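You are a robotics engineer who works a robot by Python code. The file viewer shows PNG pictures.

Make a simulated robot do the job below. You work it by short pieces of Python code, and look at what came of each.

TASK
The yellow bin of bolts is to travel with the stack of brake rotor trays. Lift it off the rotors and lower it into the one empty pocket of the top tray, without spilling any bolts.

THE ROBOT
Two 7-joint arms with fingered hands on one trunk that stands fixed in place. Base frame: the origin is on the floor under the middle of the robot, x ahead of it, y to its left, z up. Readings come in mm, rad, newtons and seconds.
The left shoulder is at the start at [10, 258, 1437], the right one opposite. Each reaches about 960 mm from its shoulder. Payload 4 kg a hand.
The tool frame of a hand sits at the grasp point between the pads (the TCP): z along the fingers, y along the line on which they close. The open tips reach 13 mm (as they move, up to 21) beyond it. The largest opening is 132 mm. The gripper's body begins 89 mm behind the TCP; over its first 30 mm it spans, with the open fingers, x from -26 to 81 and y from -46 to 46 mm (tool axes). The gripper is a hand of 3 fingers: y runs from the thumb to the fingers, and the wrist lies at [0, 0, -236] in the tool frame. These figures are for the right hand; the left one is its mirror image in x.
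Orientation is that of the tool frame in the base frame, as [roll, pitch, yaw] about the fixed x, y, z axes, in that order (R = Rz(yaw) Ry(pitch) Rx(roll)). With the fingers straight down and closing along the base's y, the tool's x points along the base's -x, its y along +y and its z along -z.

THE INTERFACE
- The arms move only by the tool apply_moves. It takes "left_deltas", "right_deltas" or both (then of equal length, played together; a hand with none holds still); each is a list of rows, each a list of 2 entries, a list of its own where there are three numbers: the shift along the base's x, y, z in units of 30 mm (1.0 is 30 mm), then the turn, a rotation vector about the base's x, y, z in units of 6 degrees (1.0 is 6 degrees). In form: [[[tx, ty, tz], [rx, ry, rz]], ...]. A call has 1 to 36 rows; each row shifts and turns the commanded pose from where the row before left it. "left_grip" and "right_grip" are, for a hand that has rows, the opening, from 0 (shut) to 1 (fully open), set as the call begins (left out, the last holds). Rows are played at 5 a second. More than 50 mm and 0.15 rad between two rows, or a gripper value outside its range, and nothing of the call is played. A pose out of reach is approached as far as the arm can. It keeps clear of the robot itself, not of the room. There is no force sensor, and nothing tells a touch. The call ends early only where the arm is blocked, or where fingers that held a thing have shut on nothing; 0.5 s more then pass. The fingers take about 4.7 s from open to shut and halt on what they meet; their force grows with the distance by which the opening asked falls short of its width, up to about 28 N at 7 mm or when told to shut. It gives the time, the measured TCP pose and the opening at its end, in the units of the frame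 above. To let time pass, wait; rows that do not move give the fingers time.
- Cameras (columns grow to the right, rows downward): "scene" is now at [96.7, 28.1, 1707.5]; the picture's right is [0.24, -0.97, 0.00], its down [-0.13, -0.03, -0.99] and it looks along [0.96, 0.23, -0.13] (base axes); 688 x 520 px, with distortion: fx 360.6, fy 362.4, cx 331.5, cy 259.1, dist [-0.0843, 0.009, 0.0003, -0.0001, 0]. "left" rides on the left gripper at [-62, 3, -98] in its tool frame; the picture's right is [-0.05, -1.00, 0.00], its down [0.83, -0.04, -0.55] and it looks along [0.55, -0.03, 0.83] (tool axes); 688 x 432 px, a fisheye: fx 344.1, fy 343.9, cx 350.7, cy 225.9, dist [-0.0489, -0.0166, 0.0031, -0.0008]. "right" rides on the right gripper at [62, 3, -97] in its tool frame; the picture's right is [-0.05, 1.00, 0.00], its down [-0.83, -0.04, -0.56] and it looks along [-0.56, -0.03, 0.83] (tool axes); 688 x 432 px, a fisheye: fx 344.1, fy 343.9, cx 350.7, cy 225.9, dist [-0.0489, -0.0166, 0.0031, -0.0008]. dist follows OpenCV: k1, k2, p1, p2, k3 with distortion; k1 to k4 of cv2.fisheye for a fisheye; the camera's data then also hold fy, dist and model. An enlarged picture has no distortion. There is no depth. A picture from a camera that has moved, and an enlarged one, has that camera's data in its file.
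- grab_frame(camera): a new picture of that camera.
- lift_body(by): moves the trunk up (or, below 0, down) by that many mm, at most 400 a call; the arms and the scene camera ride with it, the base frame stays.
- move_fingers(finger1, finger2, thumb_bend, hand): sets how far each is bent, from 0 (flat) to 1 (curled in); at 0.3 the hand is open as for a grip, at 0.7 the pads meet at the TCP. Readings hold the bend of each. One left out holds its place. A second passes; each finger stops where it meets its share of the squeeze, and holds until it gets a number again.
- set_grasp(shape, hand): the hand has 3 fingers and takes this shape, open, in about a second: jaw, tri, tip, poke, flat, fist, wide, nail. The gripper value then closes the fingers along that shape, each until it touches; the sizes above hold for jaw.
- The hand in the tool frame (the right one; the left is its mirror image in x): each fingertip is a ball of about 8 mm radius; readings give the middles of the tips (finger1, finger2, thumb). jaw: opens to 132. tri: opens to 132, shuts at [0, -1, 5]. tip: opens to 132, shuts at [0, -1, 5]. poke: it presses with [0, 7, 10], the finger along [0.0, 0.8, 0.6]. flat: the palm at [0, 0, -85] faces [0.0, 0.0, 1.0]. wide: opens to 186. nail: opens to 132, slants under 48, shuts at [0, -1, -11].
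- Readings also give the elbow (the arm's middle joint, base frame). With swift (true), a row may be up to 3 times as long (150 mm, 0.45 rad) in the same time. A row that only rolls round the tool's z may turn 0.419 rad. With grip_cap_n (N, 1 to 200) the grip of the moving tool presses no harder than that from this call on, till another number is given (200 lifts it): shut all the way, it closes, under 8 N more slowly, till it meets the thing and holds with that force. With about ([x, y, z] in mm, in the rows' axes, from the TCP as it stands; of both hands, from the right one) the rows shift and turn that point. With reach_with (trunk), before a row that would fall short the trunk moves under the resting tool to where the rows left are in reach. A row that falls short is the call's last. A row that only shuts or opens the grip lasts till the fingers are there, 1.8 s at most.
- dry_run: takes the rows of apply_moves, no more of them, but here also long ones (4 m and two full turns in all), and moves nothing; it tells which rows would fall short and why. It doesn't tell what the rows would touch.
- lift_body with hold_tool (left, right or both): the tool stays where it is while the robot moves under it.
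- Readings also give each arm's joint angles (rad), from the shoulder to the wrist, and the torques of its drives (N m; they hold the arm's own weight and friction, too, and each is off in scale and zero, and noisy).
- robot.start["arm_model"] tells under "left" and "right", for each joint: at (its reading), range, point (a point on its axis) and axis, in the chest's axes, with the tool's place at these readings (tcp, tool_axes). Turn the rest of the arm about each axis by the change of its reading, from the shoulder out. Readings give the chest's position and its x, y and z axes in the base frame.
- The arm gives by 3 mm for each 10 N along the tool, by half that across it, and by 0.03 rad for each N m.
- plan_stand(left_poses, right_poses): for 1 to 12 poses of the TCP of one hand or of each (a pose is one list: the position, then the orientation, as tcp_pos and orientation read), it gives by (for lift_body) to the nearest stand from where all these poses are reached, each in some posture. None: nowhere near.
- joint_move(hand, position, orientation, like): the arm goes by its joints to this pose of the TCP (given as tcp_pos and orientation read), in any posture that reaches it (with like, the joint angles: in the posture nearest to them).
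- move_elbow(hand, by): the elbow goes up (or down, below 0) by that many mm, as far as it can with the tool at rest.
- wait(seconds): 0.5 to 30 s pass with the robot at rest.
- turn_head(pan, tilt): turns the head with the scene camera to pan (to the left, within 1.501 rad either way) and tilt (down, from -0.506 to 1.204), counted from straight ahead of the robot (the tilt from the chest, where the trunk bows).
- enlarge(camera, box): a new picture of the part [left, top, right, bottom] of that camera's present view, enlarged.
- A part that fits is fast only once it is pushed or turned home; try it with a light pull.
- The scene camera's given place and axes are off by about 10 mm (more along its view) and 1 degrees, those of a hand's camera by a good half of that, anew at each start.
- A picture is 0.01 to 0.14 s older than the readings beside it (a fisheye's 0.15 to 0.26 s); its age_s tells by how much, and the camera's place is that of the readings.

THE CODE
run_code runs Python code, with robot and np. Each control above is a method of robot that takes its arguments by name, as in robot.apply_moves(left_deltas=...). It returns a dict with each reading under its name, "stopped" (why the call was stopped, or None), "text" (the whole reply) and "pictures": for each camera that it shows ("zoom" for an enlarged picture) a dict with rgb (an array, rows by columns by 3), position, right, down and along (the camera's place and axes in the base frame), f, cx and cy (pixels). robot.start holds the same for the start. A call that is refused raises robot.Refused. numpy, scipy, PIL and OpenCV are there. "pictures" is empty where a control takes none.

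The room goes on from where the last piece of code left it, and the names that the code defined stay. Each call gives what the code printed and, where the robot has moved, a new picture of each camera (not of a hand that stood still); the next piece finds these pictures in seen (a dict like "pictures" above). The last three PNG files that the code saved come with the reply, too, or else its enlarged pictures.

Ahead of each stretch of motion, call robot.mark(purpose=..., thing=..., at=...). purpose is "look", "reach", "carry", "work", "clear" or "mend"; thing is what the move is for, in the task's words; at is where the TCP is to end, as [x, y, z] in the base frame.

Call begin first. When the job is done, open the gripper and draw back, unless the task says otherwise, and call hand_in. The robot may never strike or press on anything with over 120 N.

Request:
begin()

```text
The code runs in /workdir/runs/start0.
time: 0.0
left_tcp_pos: [329.3, 364.5, 1670.5]
left_orientation: [-3.139, 0.0, -3.142]
left_gripper_width: 131.7
left_shape: jaw
left_bend: [0.3, 0.3, 0.3]
left_fingertips: [[-12.4, 74.1, 4.8], [11.6, 74.5, 4.9], [0.3, -75.4, 3.9]]
left_joint angles: [0.115, 2.56, 0.251, 1.346, -0.585, 2.011, -1.482]
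left_joint torques: [7.63, 8.81, 4.85, -5.81, 0.79, 0.0, 0.04]
left_elbow: [7.0, 439.1, 1728.3]
right_tcp_pos: [337.7, 40.8, 1670.3]
right_orientation: [-3.14, -0.003, 3.14]
right_gripper_width: 131.8
right_shape: jaw
right_bend: [0.3, 0.3, 0.3]
right_fingertips: [[12.0, 74.1, 4.9], [-11.2, 74.4, 4.8], [0.2, -75.4, 4.2]]
right_joint angles: [2.585, 0.11, -1.496, 1.206, 2.529, -2.009, -0.202]
right_joint torques: [12.28, 4.65, 3.0, -6.51, -0.77, 0.0, -0.12]
right_elbow: [188.7, -264.9, 1726.6]
trunk travel left (down, up): [-462.0, 0.0]
chest position: [-28.6, 2.1, 1436.1]
chest axes: [[1.0, 0.0, -0.0014], [0.0, 1.0, -0.0015], [0.0014, 0.0015, 1.0]]
head pan, tilt: [0.239, 0.133]
at 0 s; pictures: scene, right, left
```

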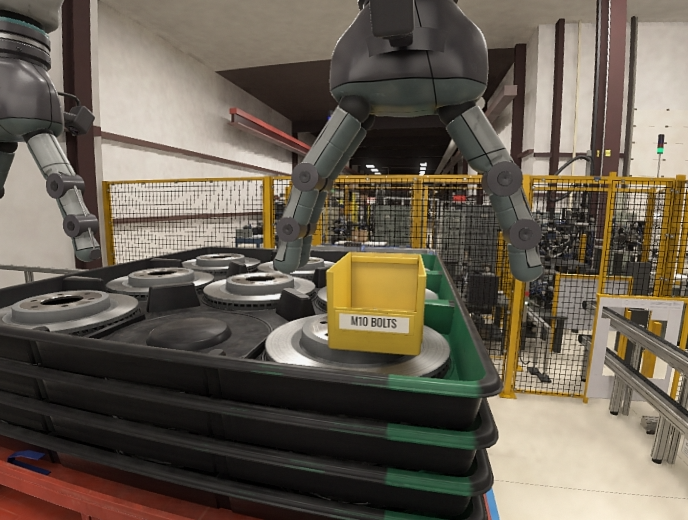

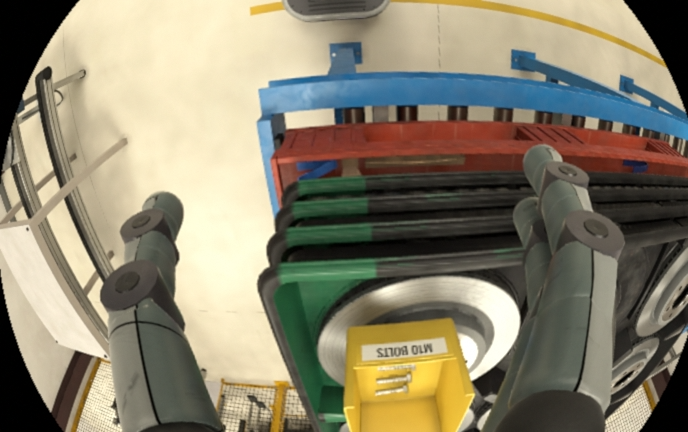

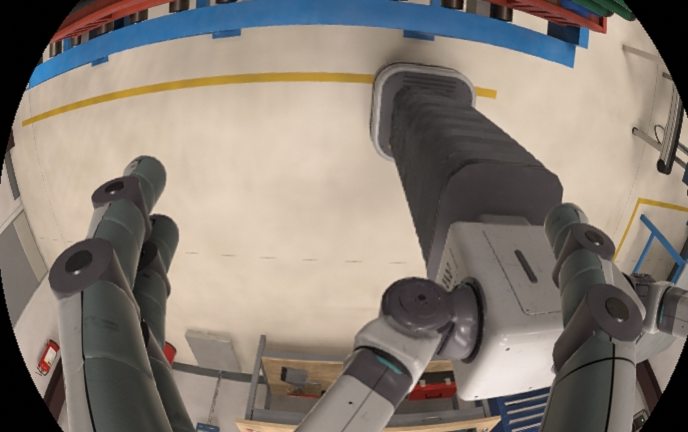

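```python
import pprint
s=robot.start
for k,p in s['pictures'].items():
    print(k,{a:b for a,b in p.items() if a!='rgb'})
pprint.pprint(s['arm_model'])
from PIL import Image
z1=robot.enlarge(camera='scene',box=[290,230,460,380])['pictures']['zoom']
z2=robot.enlarge(camera='scene',box=[80,250,330,400])['pictures']['zoom']
z3=robot.enlarge(camera='right',box=[300,280,530,432])['pictures']['zoom']
for z in (z1,z2,z3): print({a:b for a,b in z.items() if a!='rgb'}, z['rgb'].shape)
```

```text
scene {'position': array([  96.7,   28.1, 1707.5]), 'right': array([ 0.2372, -0.9715,  0.0011]), 'down': array([-0.1298, -0.0329, -0.991 ]), 'along': array([ 0.9627,  0.2349, -0.1339]), 'f': 360.6, 'cx': 331.5, 'cy': 259.1, 'fy': 362.4, 'dist': array([-0.0843,  0.009 ,  0.0003, -0.0001,  0.    ]), 'model': 'radial', 'age_s': 0.044}
right {'position': array([ 275.9,   45. , 1768.9]), 'right': array([ 5.340e-02,  9.985e-01, -2.000e-04]), 'down': array([ 0.8309, -0.0443,  0.5547]), 'along': array([ 0.5539, -0.0298, -0.832 ]), 'f': 344.1, 'cx': 350.7, 'cy': 225.9, 'fy': 343.9, 'dist': array([-0.0489, -0.0166,  0.0031, -0.0008]), 'model': 'fisheye', 'age_s': 0.172}
left {'position': array([ 391.2,  367.5, 1767.9]), 'right': array([ 0.0527, -0.9987,  0.0013]), 'down': array([-0.8309, -0.0431,  0.5546]), 'along': array([-0.5538, -0.0303, -0.8321]), 'f': 344.1, 'cx': 350.7, 'cy': 225.9, 'fy': 343.9, 'dist': array([-0.0489, -0.0166,  0.0031, -0.0008]), 'model': 'fisheye', 'age_s': 0.243}
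{'left': {'at': [0.11606, 2.56092, 0.2515, 1.34547, -0.58486, 2.0101, -1.48213],
          'axis': [[0.0, -1.0, -0.0015],
                   [0.9931, -0.0002, 0.1171],
                   [0.0979, -0.5474, -0.8312],
                   [0.3094, 0.8105, -0.4973],
                   [-0.9001, 0.0809, -0.4281],
                   [0.0886, 0.9961, 0.0019],
                   [-0.0032, -0.0017, 1.0]],
          'point': [[38.0, 182.5, 1.2],
                    [38.0, 256.0, 1.3],
                    [28.1, 311.8, 86.0],
                    [34.6, 435.3, 291.4],
                    [132.2, 444.0, 366.2],
                    [354.3, 358.6, 474.5],
                    [354.5, 358.7, 419.5]],
          'range': [[-1.15192, 2.96706],
                    [-0.40143, 2.56563],
                    [-2.56563, 2.56563],
                    [0.03491, 2.51327],
                    [-2.86234, 2.86234],
                    [-2.00713, 2.00713],
                    [-3.00197, 3.00197]],
          'slides': [False, False, False, False, False, False, False],
          'tcp': [355.1, 359.0, 238.1],
          'tool_axes': [[-1.0, 0.0001, -0.0032],
                        [0.0001, 1.0, 0.0017],
                        [0.0032, 0.0017, -1.0]]},
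 'right': {'at': [2.58483,
                  0.11048,
                  -1.49557,
                  1.20602,
                  2.52933,
                  -2.0094,
                  -0.20246],
           'axis': [[0.0, -1.0, -0.0015],
                    [0.8497, 0.0008, -0.5272],
                    [0.524, -0.1115, 0.8444],
                    [-0.8517, -0.0755, 0.5186],
                    [0.1814, 0.8859, 0.427],
                    [0.9795, -0.2013, 0.0015],
                    [0.0019, 0.0022, -1.0]],
           'point': [[38.0, -186.8, 0.6],
                     [38.0, -260.4, 0.5],
                     [91.4, -271.7, 86.5],
                     [215.8, -267.0, 291.5],
                     [252.9, -175.9, 365.7],
                     [362.7, 35.3, 474.0],
                     [362.8, 35.4, 419.0]],
           'range': [[-1.15192, 2.96706],
                     [-0.40143, 2.56563],
                     [-2.56563, 2.56563],
                     [0.03491, 2.51327],
                     [-2.86234, 2.86234],
                     [-2.00713, 2.00713],
                     [-3.00197, 3.00197]],
           'slides': [False, False, False, False, False, False, False],
           'tcp': [363.1, 35.8, 237.6],
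           'tool_axes': [[-1.0, 0.0003, -0.0019],
                         [0.0003, 1.0, 0.0022],
                         [0.0019, 0.0022, -1.0]]}}
{'position': array([  96.7,   28.1, 1707.5]), 'right': array([ 0.2372, -0.9715,  0.0011]), 'down': array([-0.1298, -0.0329, -0.991 ]), 'along': array([ 0.9627,  0.2349, -0.1339]), 'f': 1224.0, 'cx': 192.5, 'cy': 99.3, 'age_s': 0.044} (516, 688, 3)
{'position': array([  96.7,   28.1, 1707.5]), 'right': array([ 0.2372, -0.9715,  0.0011]), 'down': array([-0.1298, -0.0329, -0.991 ]), 'along': array([ 0.9627,  0.2349, -0.1339]), 'f': 937.5, 'cx': 691.9, 'cy': 77.5, 'age_s': 0.044} (516, 688, 3)
{'position': array([ 275.9,   45. , 1768.9]), 'right': array([ 5.340e-02,  9.985e-01, -2.000e-04]), 'down': array([ 0.8309, -0.0443,  0.5547]), 'along': array([ 0.5539, -0.0298, -0.832 ]), 'f': 774.6, 'cx': 134.8, 'cy': -36.1, 'age_s': 0.172} (688, 688, 3)
at 0 s; pictures: 002_zoom.png, 003_zoom.png, 004_zoom.png
```

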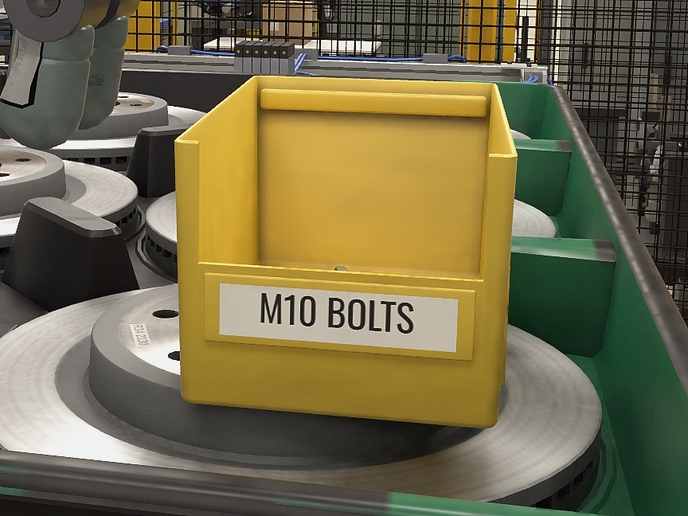

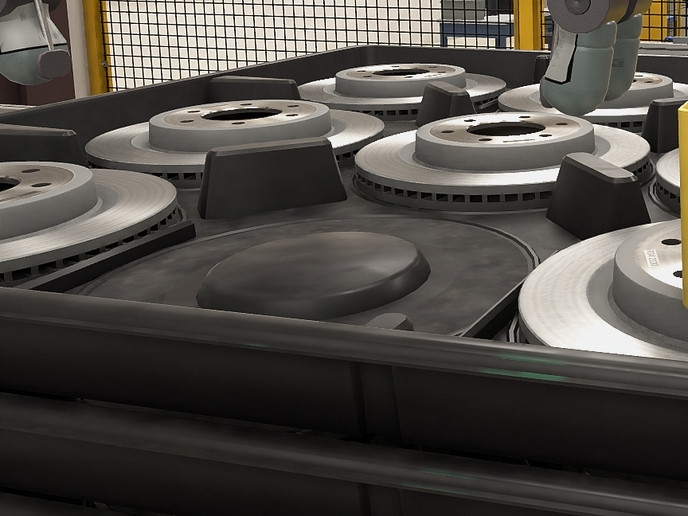

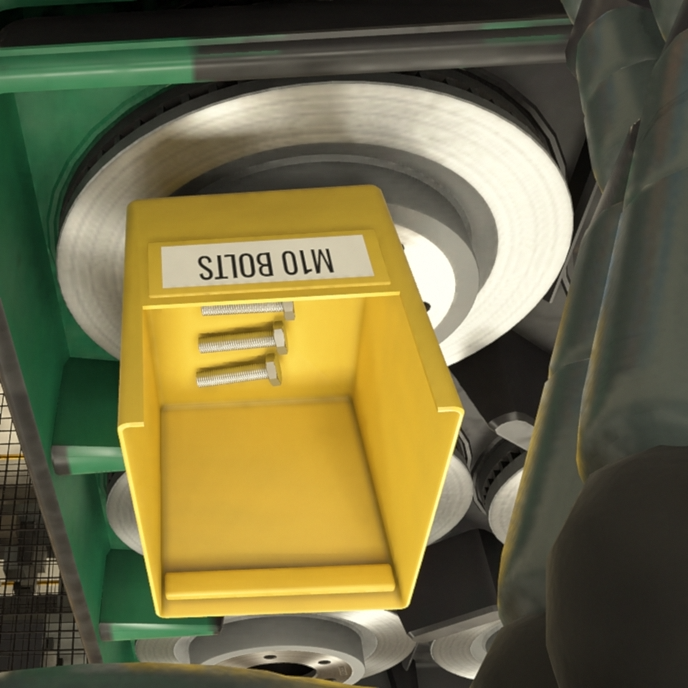

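```python
import cv2
def ray(p,u,v):
    if 'dist' in p and p.get('dist') is not None:
        K=np.array([[p['f'],0,p['cx']],[0,p.get('fy',p['f']),p['cy']],[0,0,1]])
        pt=np.array([[[u,v]]],float)
        if p['model']=='fisheye': x,y=cv2.fisheye.undistortPoints(pt,K,np.array(p['dist']))[0,0]
        else: x,y=cv2.undistortPoints(pt,K,np.array(p['dist']))[0,0]
    else: x,y=(u-p['cx'])/p['f'],(v-p['cy'])/p['f']
    d=x*p['right']+y*p['down']+p['along']
    return np.array(p['position'],float),d/np.linalg.norm(d)
def tri(*rs):
    A=np.zeros((3,3));b=np.zeros(3)
    for o,d in rs:
        M=np.eye(3)-np.outer(d,d);A+=M;b+=M@o
    X=np.linalg.solve(A,b)
    return X,[round(float(np.linalg.norm(np.cross(X-o,d))),1) for o,d in rs]
def onz(p,u,v,z):
    o,d=ray(p,u,v);return o+d*(z-o[2])/d[2]
pts={'FLt':((175,141),(464,409)),'FRt':((517,154),(119,426)),'BLt':((253,76),(408,608)),'BRt':((498,84),(160,616)),
'FLb':((183,402),(378,185)),'FRb':((497,428),(129,200)),'lTL':((219,283),(374,277)),'lTR':((458,298),(162,288)),'lBL':((219,335),(363,235)),'lBR':((457,352),(161,246)),
'lipL':((198,263),(399,293)),'lipR':((480,279),(143,307))}
np.set_printoptions(precision=1,suppress=True)
P={}
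for k,(a,b) in pts.items():
    X,e=tri(ray(z1,*a),ray(z3,*b));P[k]=X;print(k,X,e)
for k,p in s['pictures'].items():
    Image.fromarray(p['rgb']).resize((p['rgb'].shape[1]*2,p['rgb'].shape[0]*2),Image.LANCZOS).save(k+'0.png') if k!='left' else None
```

```text
FLt [ 575.7  151.2 1623.1] [1.2, 1.2]
FRt [ 584.4   19.5 1621.9] [3.0, 3.0]
BLt [ 746.6  152.1 1630.9] [0.7, 0.7]
BRt [ 761.    27.5 1628.3] [4.1, 4.1]
FLb [ 592.1  152.1 1505.2] [1.0, 1.0]
FRb [ 598.9   22.4 1503.8] [2.3, 2.3]
lTL [ 584.4  134.6 1562.1] [0.9, 0.9]
lTR [ 588.6   38.9 1561.5] [1.5, 1.5]
lBL [ 586.2  135.3 1538.8] [0.5, 0.5]
lBR [ 590.6   38.9 1538.1] [1.7, 1.7]
lipL [ 584.7  143.6 1570. ] [1.1, 1.1]
lipR [ 589.8   30.4 1569.6] [1.4, 1.4]
at 0 s; pictures: scene0.png, right0.png
```

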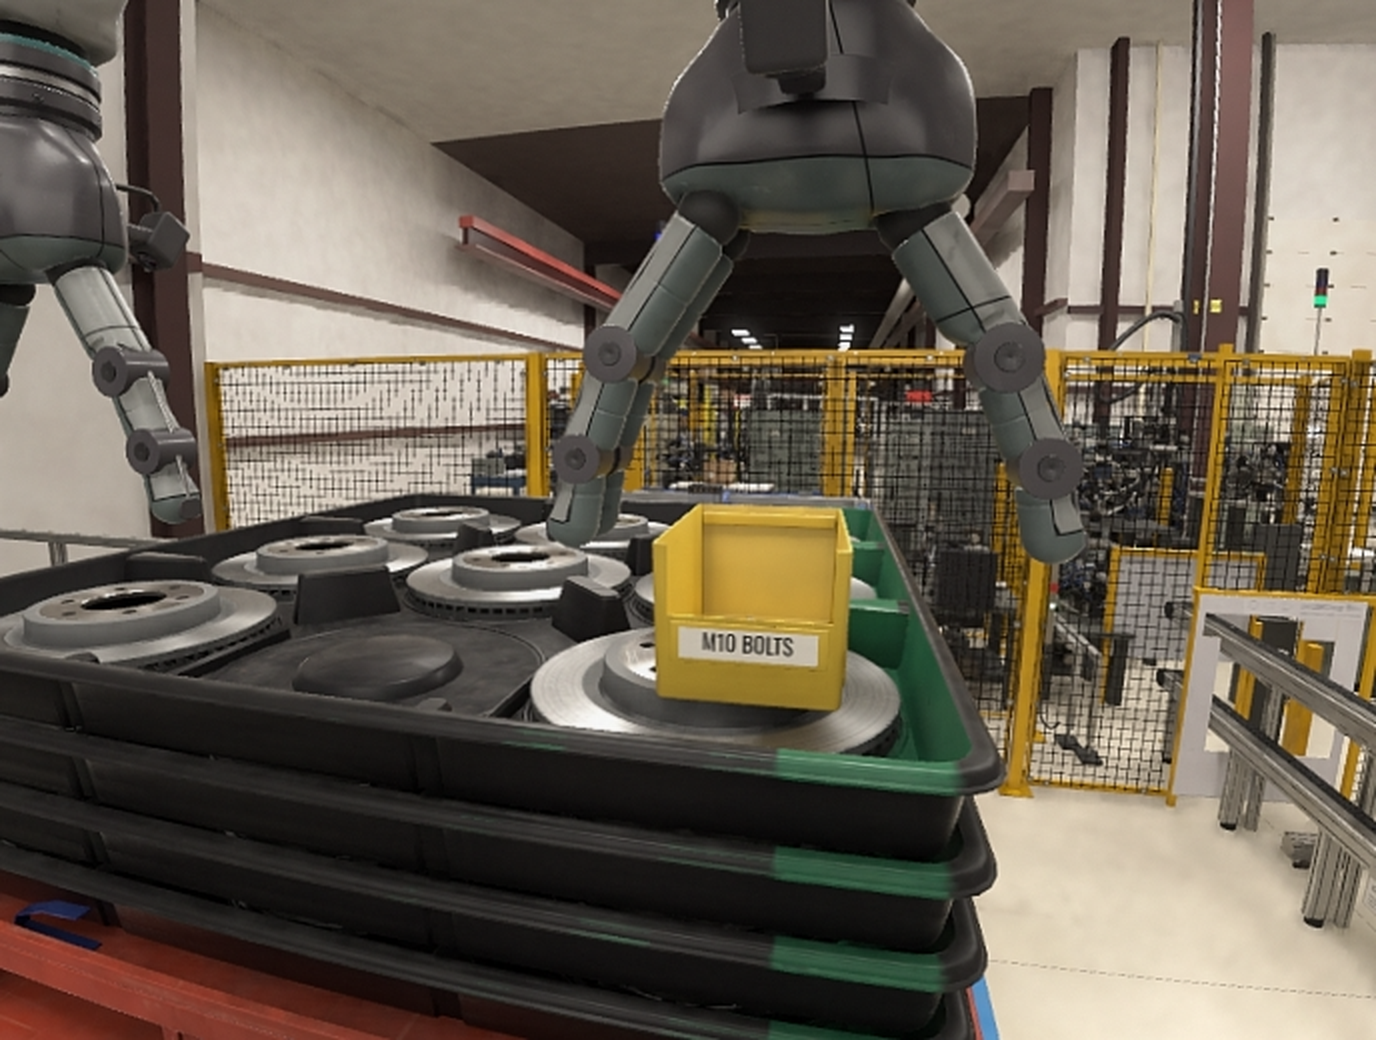

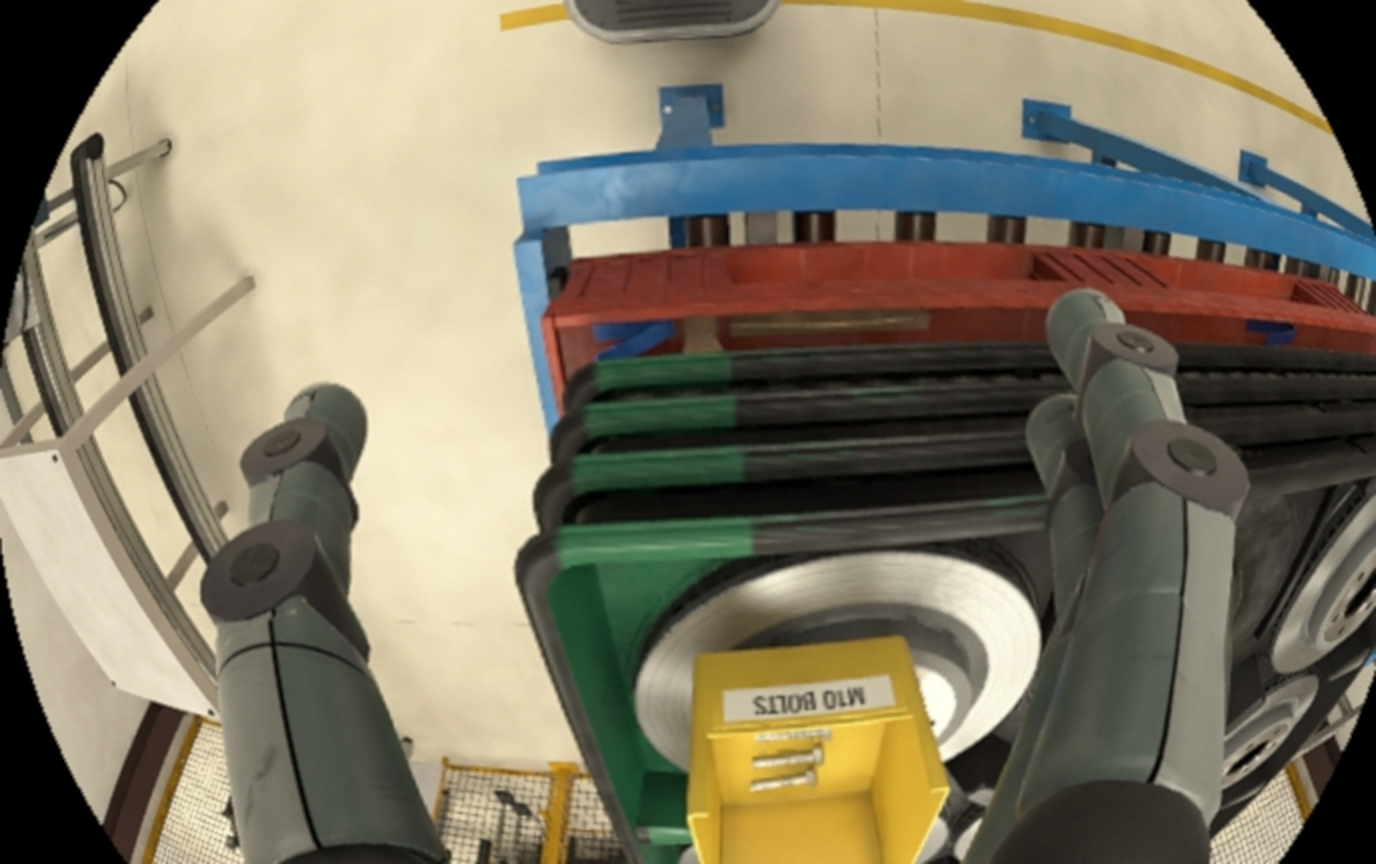

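```python
z4=robot.enlarge(camera='scene',box=[260,70,560,295])['pictures']['zoom']
z5=robot.enlarge(camera='scene',box=[0,120,160,280])['pictures']['zoom']
z6=robot.enlarge(camera='right',box=[540,200,688,400])['pictures']['zoom']
def proj(p,X):
    d=np.array(X,float)-p['position'];c=np.array([d@p['right'],d@p['down'],d@p['along']])
    if p.get('dist') is not None:
        K=np.array([[p['f'],0,p['cx']],[0,p.get('fy',p['f']),p['cy']],[0,0,1]])
        if p['model']=='fisheye': return cv2.fisheye.projectPoints(c.reshape(1,1,3),np.zeros(3),np.zeros(3),K,np.array(p['dist']))[0].ravel()
        return cv2.projectPoints(c.reshape(1,1,3),np.zeros(3),np.zeros(3),K,np.array(p['dist']))[0].ravel()
    return np.array([p['cx']+p['f']*c[0]/c[2],p['cy']+p['f']*c[1]/c[2]])
from scipy.spatial.transform import Rotation as Rot
for h,z in (('right',z4),('left',z5)):
    R=Rot.from_euler('xyz',s[h+'_orientation']).as_matrix()
    for t in s[h+'_fingertips']:
        X=np.array(s[h+'_tcp_pos'])+R@np.array(t)
        print(h,X,proj(z,X),proj(s['pictures'][h],X))
print({a:b for a,b in z4.items() if a!='rgb'})
```

```text
right [ 325.8  114.9 1665.3] [ 64.2 464.6] [543.6 175.1]
right [ 349.   115.2 1665.3] [ 87.4 453.3] [532.3 226.4]
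right [ 337.4  -34.6 1666.2] [575.4 476.6] [161.7 220.1]
left [ 341.7  438.6 1665.5] [ 64.1 437.9] [153.5 175.8]
left [ 317.7  439.  1665.4] [-35.2 447.9] [165.5 228.7]
left [ 329.   289.1 1666.8] [410.9 455.5] [538.3 223.4]
{'position': array([  96.7,   28.1, 1707.5]), 'right': array([ 0.2, -1. ,  0. ]), 'down': array([-0.1, -0. , -1. ]), 'along': array([ 1. ,  0.2, -0.1]), 'f': 784.0, 'cx': 159.7, 'cy': 435.3, 'age_s': 0.044}
at 0 s; pictures: 005_zoom.png, 006_zoom.png, 007_zoom.png
```

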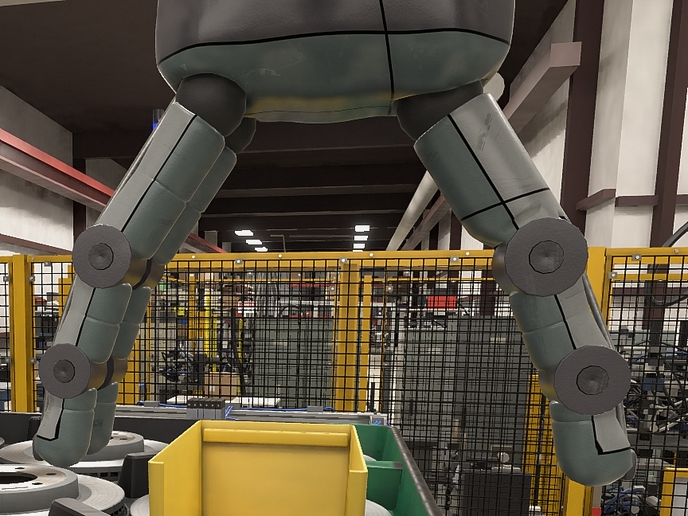

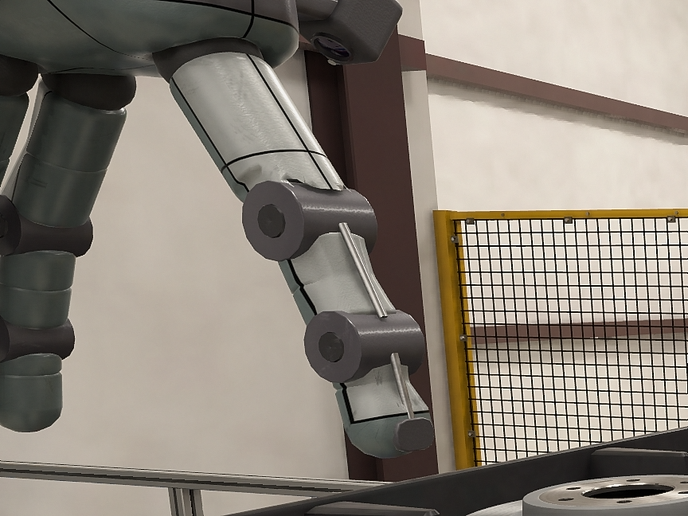

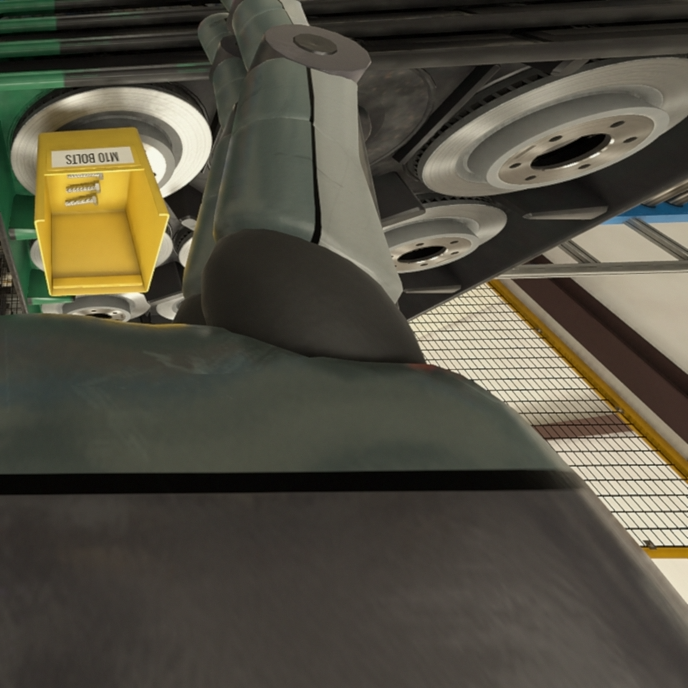

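```python
z7=robot.enlarge(camera='scene',box=[120,290,280,370])['pictures']['zoom']
z8=robot.enlarge(camera='scene',box=[0,260,150,350])['pictures']['zoom']
z9=robot.enlarge(camera='right',box=[610,250,688,345])['pictures']['zoom']
```

```text
at 0 s; pictures: 008_zoom.png, 009_zoom.png, 010_zoom.png
```

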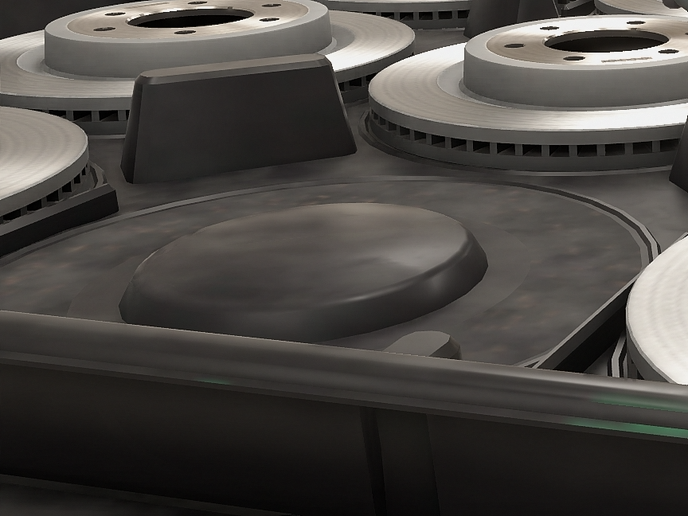

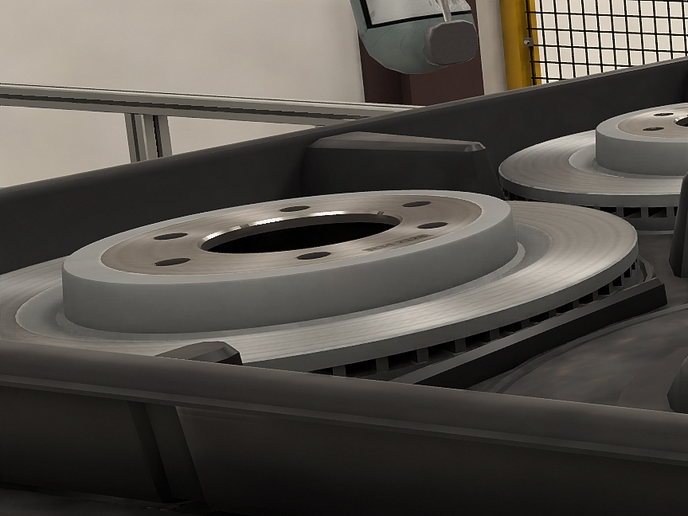

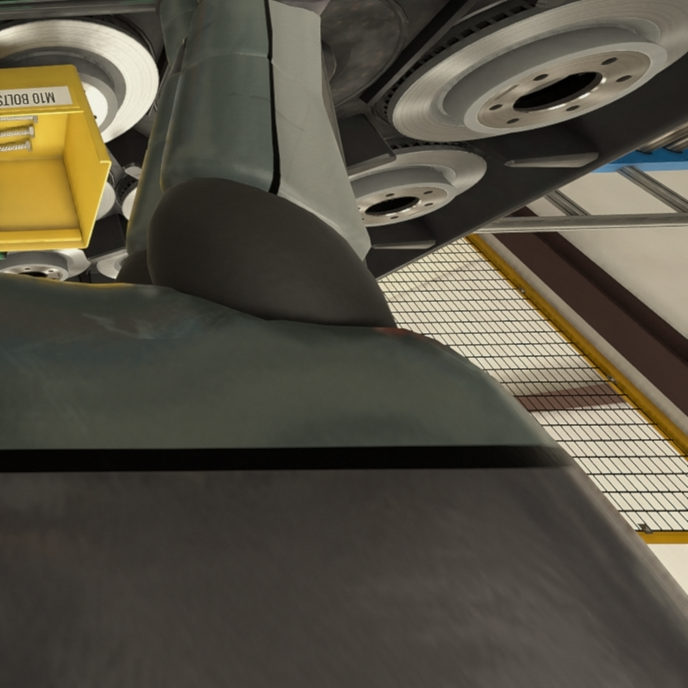

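```python
from scipy.optimize import least_squares
def corr(p,e):
    q=dict(p);B=np.array([p['right'],p['down'],p['along']]).T
    U,_,Vt=np.linalg.svd(B);B=U@Vt
    q['position']=p['position']+B@e[:3]
    B2=B@Rot.from_rotvec(np.radians(e[3:6])).as_matrix()
    q['right'],q['down'],q['along']=B2.T
    return q
def tipw(r,h,i):
    return np.array(r[h+'_tcp_pos'])+Rot.from_euler('xyz',r[h+'_orientation']).apply(r[h+'_fingertips'][i])
def binpts(b):
    cx,cy,z0,yaw,W,L,H,lw,l1,l2,lip=b
    R=Rot.from_euler('z',yaw,degrees=True).as_matrix();c=np.array([cx,cy,z0])
    m={'FLt':(-L/2,W/2,H),'FRt':(-L/2,-W/2,H),'BLt':(L/2,W/2,H),'BRt':(L/2,-W/2,H),'FLb':(-L/2,W/2-1,0),'FRb':(-L/2,-W/2+1,0),
    'lTL':(-L/2-1,lw/2,l2),'lTR':(-L/2-1,-lw/2,l2),'lBL':(-L/2-1,lw/2,l1),'lBR':(-L/2-1,-lw/2,l1),'lipL':(-L/2,W/2-9,lip),'lipR':(-L/2,-W/2+9,lip)}
    return {k:c+R@np.array(v) for k,v in m.items()}
def res(x):
    es,er,b,rc=x[:6],x[6:12],x[12:23],x[23:25]
    r=list(es/np.array([6,6,10,.6,.6,.6]))+list(er/np.array([3.5,3.5,5,.35,.35,.35]))
    M=binpts(b);a1,a3=corr(z1,es),corr(z3,er)
    for k,(a,c) in pts.items():
        r+=list((proj(a1,M[k])-a)/2.5)+list((proj(a3,M[k])-c)/2.5)
    X=[rc[0],rc[1],b[2]]
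    r+=list((proj(corr(z8,es),X)-(302,231))/3)+list((proj(corr(z9,er),X)-(559,92))/2)
    for z,h,i,uv in ((z4,'right',0,(62,442)),(z4,'right',1,(88,432)),(z4,'right',2,(585,458)),(z5,'left',2,(380,422)),(z5,'left',0,(30,402))):
        r+=list((proj(corr(z,es),tipw(s,h,i))-uv)/10)
    return np.array(r)
x0=np.r_[np.zeros(12),670,87,1504,2,130,175,120,96,35,58,66,680,800]
o=least_squares(res,x0);x=o.x
np.set_printoptions(precision=2,suppress=True)
sd=np.sqrt(np.diag(np.linalg.inv(o.jac.T@o.jac)))
print(o.cost,x[:6],x[6:12],x[12:23],x[23:],sd[12:],sep='\n');print(o.fun)
es,er=x[:6],x[6:12]
for dz in (0,-20,-30,-40): print(dz,[onz(corr(z7,es),*uv,x[14]+dz) for uv in ((305,250),(135,285),(472,238))])
print(onz(corr(z7,es),617,41,x[14]))
print('bolts',[onz(corr(z3,er),*uv,x[14]+10) for uv in ((197,381),(280,371),(200,345),(287,339),(202,310),(294,308))])
```

```text
14.489452769396264
[ 0.79  3.44 10.22 -0.86 -0.06 -0.24]
[-2.08 -1.47 -3.19  0.32  0.08  0.16]
[ 712.66   92.52 1491.02    2.02  138.52  212.58  116.98  100.67   32.02
   55.38   63.67]
[697.39 806.47]
[14.13  2.52  5.78  0.35  3.32  7.07  2.92  2.57  1.18  1.58  1.75 15.31
 20.04]
[ 0.13  0.57  1.02 -1.43 -0.1  -0.41 -0.59 -0.42 -0.64  0.9   0.24  0.47
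  1.09 -0.58 -1.18  0.38 -1.78 -0.01  1.07  0.17  0.78  0.21 -0.28 -0.4
 -1.42  0.08 -0.37  0.06 -1.59 -0.49  1.31 -0.61  0.3   0.22 -1.19 -0.22
  0.27 -0.13  0.22 -0.18  0.36  0.26  0.1   0.26  0.08 -0.08 -0.27 -0.01
 -0.08  0.29 -0.09  0.38 -0.14 -0.42  0.66 -0.21  1.72  0.46 -0.41 -0.02
  0.22  0.35  0.3   0.12 -0.37  0.02 -0.5  -0.06  0.81 -0.2   0.29  0.14
  0.    0.36]
0 [array([ 619.57,  409.19, 1491.02]), array([ 568.38,  448.07, 1491.02]), array([ 650.49,  349.96, 1491.02])]
-20 [array([ 668.06,  445.04, 1471.02]), array([ 612.04,  487.6 , 1471.02]), array([ 701.9 ,  380.22, 1471.02])]
-30 [array([ 692.31,  462.97, 1461.02]), array([ 633.86,  507.37, 1461.02]), array([ 727.61,  395.35, 1461.02])]
-40 [array([ 716.55,  480.9 , 1451.02]), array([ 655.69,  527.14, 1451.02]), array([ 753.31,  410.48, 1451.02])]
[1048.62  464.77 1491.02]
bolts [array([ 774.9 ,   56.41, 1501.02]), array([ 766.21,  109.45, 1501.02]), array([ 733.74,   58.71, 1501.02]), array([ 730.38,  112.01, 1501.02]), array([ 697.11,   60.21, 1501.02]), array([ 698.31,  114.43, 1501.02])]
at 0 s; pictures: none, as the robot has not moved
```

```python
R0=Rot.from_euler('xyz',[np.pi,0,np.pi])
def ori(t,yaw=0): return Rot.from_euler('z',yaw,degrees=True)*Rot.from_euler('y',-t,degrees=True)*R0
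def pose(r,h): return np.array(r[h+'_tcp_pos'],float),Rot.from_euler('xyz',r[h+'_orientation'])
def rows_of(ps):
    return [[((b[0]-a[0])/30).tolist(),(np.degrees((b[1]*a[1].inv()).as_rotvec())/6).tolist()] for a,b in zip(ps[:-1],ps[1:])]
A=lambda *a:np.array(a,float)
for t in (30,35,40,45):
    ps=[pose(s,'left'),(A(530,290,1685),ori(t,2)),(A(665,92,1660),ori(t,2)),(A(710,92,1598),ori(t,2)),(A(700,92,1645),ori(t,2)),(A(695,270,1645),ori(t,2)),(A(700,455,1635),ori(t,2)),(A(700,455,1565),ori(t,2))]
    rr=[[[0,-5,0],[0,0,0]]]+[[[0,0,0],[0,0,0]]]*6
    d=robot.dry_run(left_deltas=rows_of(ps),right_deltas=rr)
    print(t,d['text'])
```

```text
30 left hand would fall short: row 2, 3, 4, 5, 6, 7 (row 2: joint 2 at its end (1 is at the shoulder); short by 177.0 mm and 0.0 rad; another posture of the arm reaches the last pose; with reach_with the robot looks for a place from which the rows are in reach)
left fingertips at the last pose, as now bent (base frame): [[709.0, 527.0, 1569.0], [688.0, 527.0, 1557.0], [703.0, 378.0, 1564.0]]
right fingertips at the last pose, as now bent (base frame): [[324.0, -37.0, 1668.0], [348.0, -37.0, 1668.0], [336.0, -186.0, 1669.0]]
35 left hand would fall short: row 2, 3, 4, 5, 6 (row 2: joint 2 at its end (1 is at the shoulder); short by 154.0 mm and 0.0 rad; another posture of the arm reaches the last pose; with reach_with the robot looks for a place from which the rows are in reach)
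left fingertips at the last pose, as now bent (base frame): [[709.0, 527.0, 1570.0], [689.0, 527.0, 1556.0], [704.0, 378.0, 1564.0]]
right fingertips at the last pose, as now bent (base frame): [[324.0, -37.0, 1668.0], [348.0, -37.0, 1668.0], [336.0, -186.0, 1669.0]]
40 left hand would fall short: row 2, 3, 4, 5, 6 (row 2: joint 2 at its end (1 is at the shoulder); short by 132.0 mm and 0.0 rad; another posture of the arm reaches the last pose; with reach_with the robot looks for a place from which the rows are in reach)
left fingertips at the last pose, as now bent (base frame): [[708.0, 527.0, 1571.0], [690.0, 527.0, 1556.0], [704.0, 378.0, 1564.0]]
right fingertips at the last pose, as now bent (base frame): [[324.0, -37.0, 1668.0], [348.0, -37.0, 1668.0], [336.0, -186.0, 1669.0]]
45 left hand would fall short: row 2, 3, 4, 5 (row 2: joint 2 at its end (1 is at the shoulder); short by 112.0 mm and 0.0 rad; another posture of the arm reaches the last pose; with reach_with the robot looks for a place from which the rows are in reach)
left fingertips at the last pose, as now bent (base frame): [[708.0, 527.0, 1572.0], [691.0, 527.0, 1555.0], [704.0, 378.0, 1564.0]]
right fingertips at the last pose, as now bent (base frame): [[324.0, -37.0, 1668.0], [348.0, -37.0, 1668.0], [336.0, -186.0, 1669.0]]
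at 0 s; pictures: scene
```

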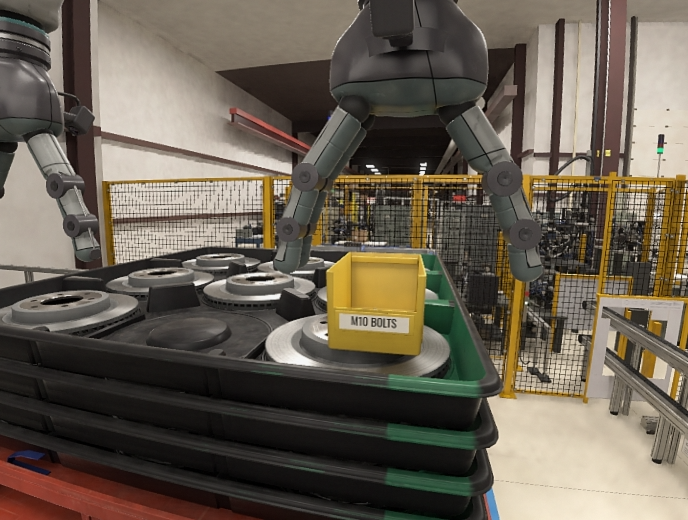

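```python
AM=s['arm_model'];C=np.array(s['chest position']);CA=np.array(s['chest axes']).T
def fk(h,q):
    m=AM[h];R=np.eye(3);t=np.zeros(3);J=[]
    for i in range(7):
        a=np.array(m['axis'][i]);a/=np.linalg.norm(a);p=np.array(m['point'][i])
        J.append(C+CA@(R@p+t))
        Ri=Rot.from_rotvec(a*(q[i]-m['at'][i])).as_matrix()
        t=t+R@(p-Ri@p);R=R@Ri
    return C+CA@(R@np.array(m['tcp'])+t),Rot.from_matrix(CA@R@np.array(m['tool_axes']).T),np.array(J)
q0=np.array(s['left_joint angles']);print(fk('left',q0)[0])
rg=np.array(AM['left']['range'])
def ik(h,p,R,qi,w=1.0):
    def f(q):
        a,b,_=fk(h,q);return np.r_[a-p,300*(b*R.inv()).as_rotvec(),w*(q-qi)]
    o=least_squares(f,np.clip(qi,rg[:,0]+.02,rg[:,1]-.02),bounds=(rg[:,0]+.01,rg[:,1]-.01))
    return o.x,np.linalg.norm(o.fun[:6])
rng=np.random.default_rng(0)
for t in (33,36,40):
  for p in (A(710,92,1598),A(700,92,1645),A(700,455,1635),A(700,455,1565)):
    q,e=ik('left',p,ori(t,2),A(2.2,0.2,1.5,0.8,-1.5,1.5,0));print(t,p,q,round(e,1),fk('left',q)[2][3])
for t in (30,35,40):
    L=[list(p)+list(ori(t,2).as_euler('xyz')) for p in (A(710,92,1598),A(700,92,1645),A(700,455,1635),A(700,455,1565))]
    print(t,robot.plan_stand(left_poses=[[float(v) for v in l] for l in L])['text'])
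```

```text
[ 326.87  361.75 1672.48]
33 [ 710.   92. 1598.] [ 2.47 -0.39  2.56  0.76  0.69  1.29 -1.61] 4.6 [ 230.25  144.58 1670.76]
33 [ 700.   92. 1645.] [ 2.45 -0.33  2.56  0.58  0.64  1.4  -1.56] 0.0 [ 237.94  165.7  1672.66]
33 [ 700.  455. 1635.] [ 2.44  0.22  2.56  0.54  0.49  1.38 -2.03] 0.0 [ 241.68  347.91 1670.  ]
33 [ 700.  455. 1565.] [ 2.55  0.12  2.56  0.97  0.53  1.11 -2.15] 0.0 [ 219.18  316.71 1699.41]
36 [ 710.   92. 1598.] [ 2.47 -0.39  2.56  0.76  0.69  1.25 -1.62] 14.4 [ 230.14  144.58 1670.86]
36 [ 700.   92. 1645.] [ 2.53 -0.39  2.56  0.76  0.69  1.29 -1.61] 0.2 [ 214.74  144.58 1684.49]
36 [ 700.  455. 1635.] [ 2.52  0.17  2.56  0.72  0.51  1.25 -2.08] 0.0 [ 223.19  333.4  1691.81]
36 [ 700.  455. 1565.] [ 2.59  0.1   2.56  1.06  0.57  1.02 -2.2 ] 0.0 [ 208.71  309.85 1708.84]
40 [ 710.   92. 1598.] [ 2.47 -0.39  2.56  0.76  0.69  1.21 -1.62] 27.3 [ 230.15  144.58 1670.85]
40 [ 700.   92. 1645.] [ 2.53 -0.39  2.56  0.76  0.69  1.25 -1.62] 13.2 [ 214.6   144.58 1684.6 ]
40 [ 700.  455. 1635.] [ 2.6   0.13  2.56  0.9   0.55  1.11 -2.14] 0.0 [ 204.57  320.57 1709.6 ]
40 [ 700.  455. 1565.] [ 2.63  0.08  2.56  1.18  0.65  0.91 -2.27] 0.0 [ 196.46  301.55 1718.82]
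30 by: None
35 by: None
40 by: 0.0
at 0 s; pictures: scene
```

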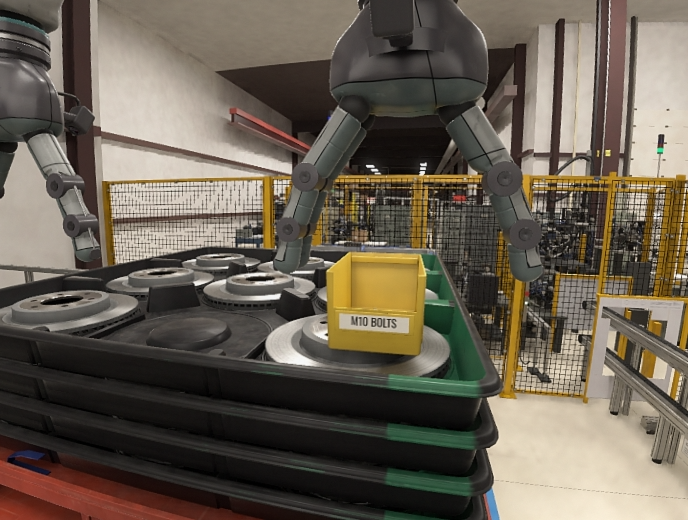

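```python
def fam(p,R,n=60):
    out=[]
    for i in range(n):
        qi=rng.uniform(rg[:,0],rg[:,1]);q,e=ik('left',p,R,qi,0.05)
        if e<1: out.append(q)
    out.sort(key=lambda q:(q[5]>0,q[2]));return out
for q in fam(A(710,92,1598),ori(38,2),50): 
    if q[5]>0: print(q,fk('left',q)[2][3])
print()
for q in fam(A(530,290,1685),ori(38,2),60): 
    if q[5]>0: print(q,fk('left',q)[2][3])
for t in (33,35,36,37,38,39):
    print(t,[robot.plan_stand(left_poses=[[float(v) for v in list(p)+list(ori(t,2).as_euler('xyz'))]])['text'] for p in (A(710,92,1598),A(700,92,1645),A(700,455,1635),A(700,455,1565))])
```

```text
[ 2.25  0.16 -1.92  0.67 -1.3   1.39 -1.07] [ 279.71  284.27 1643.29]
[ 2.21  0.17 -1.79  0.66 -1.43  1.43 -1.06] [ 285.94  286.46 1634.57]
[ 2.16  0.18 -1.65  0.66 -1.56  1.47 -1.06] [ 292.59  287.87 1624.69]
[ 2.14  0.18 -1.57  0.66 -1.63  1.49 -1.06] [ 296.21  288.21 1619.06]
[ 2.07  0.18 -1.37  0.67 -1.82  1.56 -1.07] [ 305.1   287.56 1604.37]
[ 2.01  0.17 -1.2   0.67 -1.99  1.61 -1.08] [ 312.33  285.21 1591.32]
[ 1.94  0.14 -0.99  0.69 -2.19  1.67 -1.11] [ 320.52  279.87 1575.01]
[ 1.78  0.03 -0.5   0.77 -2.69  1.81 -1.22] [ 336.16  253.13 1534.58]
[ 1.77  0.02 -0.48  0.77 -2.71  1.81 -1.23] [ 336.6   251.6  1533.02]
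[ 1.74 -0.02 -0.35  0.8  -2.85  1.84 -1.27] [ 339.01  240.22 1522.78]
[ 1.64 -0.3   0.23  0.95  2.74  1.89 -1.55] [ 332.45  163.16 1491.27]
[ 1.65 -0.39  0.38  0.98  2.56  1.87 -1.63] [ 324.51  139.46 1491.36]

[ 2.96  0.64 -2.48  1.32 -0.93  1.37 -1.2 ] [  85.8   445.6  1711.43]
[ 2.51  0.81 -1.71  1.28 -1.43  1.69 -1.08] [ 164.75  482.17 1641.86]
[ 2.45  0.81 -1.62  1.28 -1.48  1.73 -1.07] [ 173.91  482.73 1633.95]
[ 2.43  0.81 -1.58  1.28 -1.5   1.75 -1.07] [ 177.88  482.77 1630.53]
[ 2.35  0.81 -1.46  1.28 -1.57  1.79 -1.07] [ 189.33  482.15 1620.69]
[ 2.16  0.77 -1.15  1.28 -1.75  1.92 -1.08] [ 220.46  475.06 1594.16]
[ 2.06  0.74 -0.97  1.29 -1.87  2.   -1.1 ] [ 239.27  466.7  1578.29]
[-0.13  2.56  0.54  1.33 -0.83  1.32 -1.24] [  72.77  432.4  1723.18]
[-0.13  2.56  0.54  1.33 -0.83  1.32 -1.24] [  72.77  432.4  1723.18]
[-0.13  2.56  0.54  1.33 -0.83  1.32 -1.24] [  72.77  432.4  1723.18]
[-0.13  2.56  0.54  1.33 -0.83  1.32 -1.24] [  72.77  432.4  1723.18]
[-0.13  2.56  0.54  1.33 -0.83  1.32 -1.24] [  72.77  432.4  1723.18]
[-0.13  2.56  0.54  1.33 -0.83  1.32 -1.24] [  72.77  432.4  1723.18]
[-0.13  2.56  0.54  1.33 -0.83  1.32 -1.24] [  72.77  432.4  1723.18]
[-0.21  2.48  0.71  1.31 -0.97  1.39 -1.19] [  90.88  450.02 1706.86]
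[-0.23  2.47  0.75  1.31 -1.    1.41 -1.17] [  95.2   453.51 1702.99]
33 ['by: None', 'by: None', 'by: None', 'by: 0.0']
35 ['by: 0.0', 'by: None', 'by: None', 'by: 0.0']
36 ['by: 0.0', 'by: None', 'by: None', 'by: 0.0']
37 ['by: 0.0', 'by: None', 'by: None', 'by: 0.0']
38 ['by: 0.0', 'by: None', 'by: None', 'by: 0.0']
39 ['by: 0.0', 'by: None', 'by: None', 'by: 0.0']
at 0 s; pictures: scene
```

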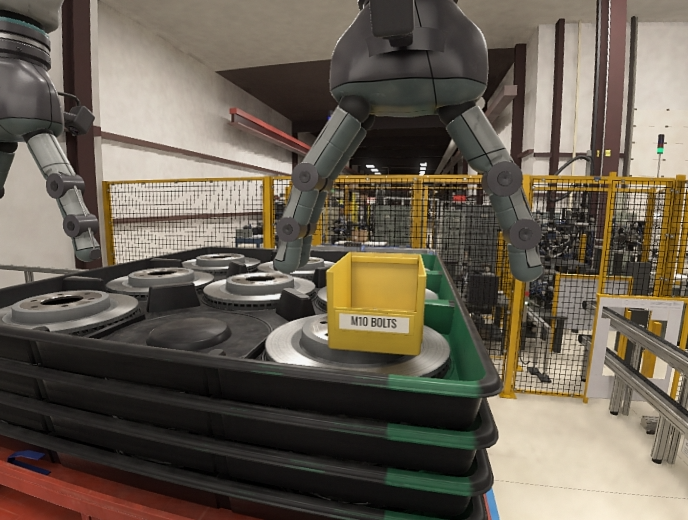

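```python
W1=A(570,290,1690)
q1,e=ik('left',W1,ori(41,2),A(2.45,0.7,-1.62,1.1,-1.48,1.65,-1.07));print(q1,e)
for u in np.linspace(0,1,11):
    p,R,J=fk('left',q0+(q1-q0)*u);print(round(u,1),p,R.as_matrix()[:,2],J[3],J[5])
```

```text
[ 2.43  0.76 -1.64  1.19 -1.51  1.64 -1.12] 0.0007317534011716595
0.0 [ 326.87  361.75 1672.48] [-0. -0. -1.] [   6.74  438.11 1726.63] [ 327.02  361.85 1908.88]
0.1 [ 296.78  464.91 1672.59] [ 0.17 -0.12 -0.98] [ -44.84  491.   1680.14] [ 257.19  493.08 1903.94]
0.2 [ 279.43  545.54 1639.89] [ 0.3  -0.23 -0.93] [ -71.75  534.96 1618.84] [ 209.5   600.38 1858.95]
0.3 [ 288.39  594.85 1589.27] [ 0.38 -0.34 -0.86] [ -70.27  568.21 1554.46] [ 199.02  674.38 1793.16]
0.4 [ 326.    608.87 1540.1 ] [ 0.42 -0.42 -0.8 ] [ -41.97  589.48 1499.14] [ 227.79  709.29 1730.25]
0.5 [ 383.99  589.09 1508.8 ] [ 0.42 -0.48 -0.77] [   6.65  598.13 1463.21] [ 285.15  703.59 1690.47]
0.6 [ 448.26  541.96 1503.83] [ 0.41 -0.5  -0.76] [  65.44  594.13 1453.23] [ 352.24  660.24 1684.6 ]
0.7 [ 505.05  477.53 1525.  ] [ 0.41 -0.46 -0.79] [ 122.62  578.02 1470.92] [ 408.95  586.17 1711.67]
0.8 [ 545.61  407.36 1566.67] [ 0.44 -0.36 -0.82] [ 166.95  550.88 1513.  ] [ 440.48  491.28 1761.06]
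0.9 [ 567.12  342.22 1622.66] [ 0.53 -0.19 -0.83] [ 189.71  514.18 1572.01] [ 441.28  387.   1817.71]
1.0 [ 570.  290. 1690.] [ 0.66  0.02 -0.75] [ 186.12  469.66 1637.81] [ 414.97  284.6  1868.39]
at 0 s; pictures: none, as the robot has not moved
```

```python
robot.mark(purpose='reach',thing='yellow bin of bolts',at=W1.tolist())
try:
    r=robot.joint_move(hand='left',position=W1.tolist(),orientation=ori(41,2).as_euler('xyz').tolist(),like=q1.tolist())
    print(r['text'])
except robot.Refused as e: print('refused',e)
```

```text
time: 2.4
left_tcp_pos: [569.3, 290.0, 1688.9]
left_orientation: [3.137, 0.711, -3.109]
left_gripper_width: 131.7
left_shape: jaw
left_bend: [0.3, 0.3, 0.3]
left_fingertips: [[-12.4, 74.1, 4.8], [11.6, 74.5, 4.9], [0.3, -75.4, 3.9]]
left_joint angles: [-0.232, 2.566, 0.625, 1.234, -0.895, 1.295, -1.239]
left_joint torques: [13.28, 6.69, 5.99, -6.07, 0.61, -0.58, 0.06]
left_elbow: [103.3, 427.8, 1716.8]
right_tcp_pos: [337.7, 40.8, 1670.2]
right_orientation: [-3.14, -0.003, 3.14]
right_gripper_width: 131.8
right_shape: jaw
right_bend: [0.3, 0.3, 0.3]
right_fingertips: [[12.0, 74.1, 4.9], [-11.2, 74.4, 4.8], [0.2, -75.4, 4.2]]
right_joint angles: [2.587, 0.108, -1.494, 1.204, 2.531, -2.012, -0.201]
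right_joint torques: [12.7, 4.85, 2.79, -6.43, -0.78, 0.0, -0.17]
right_elbow: [188.7, -264.9, 1726.6]
trunk travel left (down, up): [-462.0, 0.0]
chest position: [-25.9, 1.6, 1434.7]
chest axes: [[1.0, 0.0, -0.0019], [0.0, 1.0, -0.0013], [0.0019, 0.0013, 1.0]]
head pan, tilt: [0.239, 0.133]
at 2 s; pictures: scene, left
```

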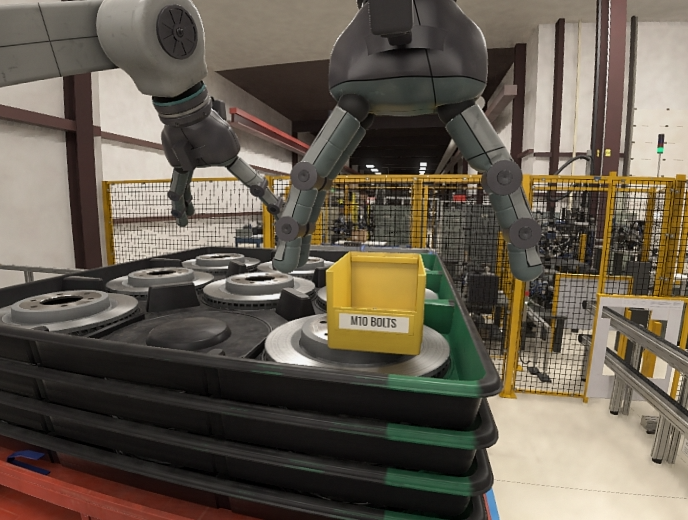

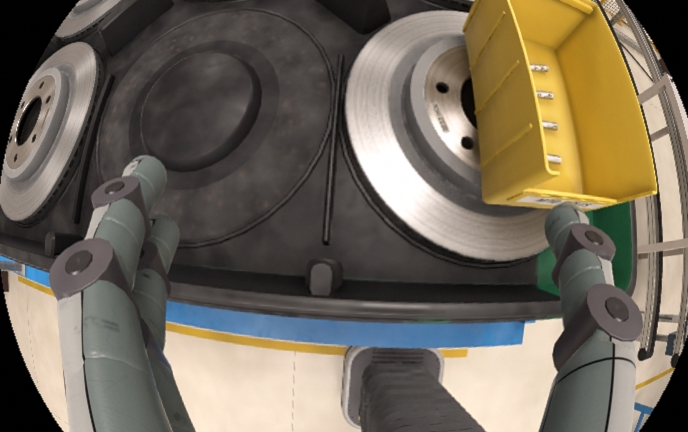

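```python
r1=r;L1=seen['left'];S1=seen['scene']
a1=robot.enlarge(camera='left',box=[450,0,670,220])['pictures']['zoom']
a2=robot.enlarge(camera='left',box=[90,0,350,260])['pictures']['zoom']
a3=robot.enlarge(camera='scene',box=[150,140,310,260])['pictures']['zoom']
for z in (a1,a2,a3): print({a:b for a,b in z.items() if a!='rgb'}, z['rgb'].shape)
M=binpts(x[12:23])
for k in M: print(k,proj(a1,M[k]))
for i in range(3): print(proj(corr(a3,es),tipw(r1,'left',i)))
```

```text
{'position': array([ 553.2,  292.9, 1804.3]), 'right': array([ 0.07, -1.  ,  0.03]), 'down': array([-0.99, -0.08, -0.12]), 'along': array([ 0.13, -0.02, -0.99]), 'f': 323.5, 'cx': -5.9, 'cy': 693.7, 'age_s': 0.239} (688, 688, 3)
{'position': array([ 553.2,  292.9, 1804.3]), 'right': array([ 0.07, -1.  ,  0.03]), 'down': array([-0.99, -0.08, -0.12]), 'along': array([ 0.13, -0.02, -0.99]), 'f': 479.4, 'cx': 688.9, 'cy': 611.0, 'age_s': 0.239} (688, 688, 3)
{'position': array([  97.6,   27.7, 1707. ]), 'right': array([ 0.24, -0.97,  0.  ]), 'down': array([-0.13, -0.03, -0.99]), 'along': array([ 0.96,  0.23, -0.13]), 'f': 1495.5, 'cx': 777.0, 'cy': 509.8, 'age_s': 0.041} (516, 688, 3)
FLt [203.75 668.96]
FRt [415.82 678.66]
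BLt [191.46 375.84]
BRt [379.77 388.92]
FLb [125.06 692.53]
FRb [259.98 698.41]
lTL [175.86 686.13]
lTR [295.46 691.42]
lBL [160.46 689.96]
lBR [270.68 694.8 ]
lipL [169.66 682.82]
lipR [317.24 689.38]
[180.17 305.66]
[150.61 352.13]
[569.32 334.32]
at 2 s; pictures: 047_zoom.png, 048_zoom.png, 049_zoom.png
```

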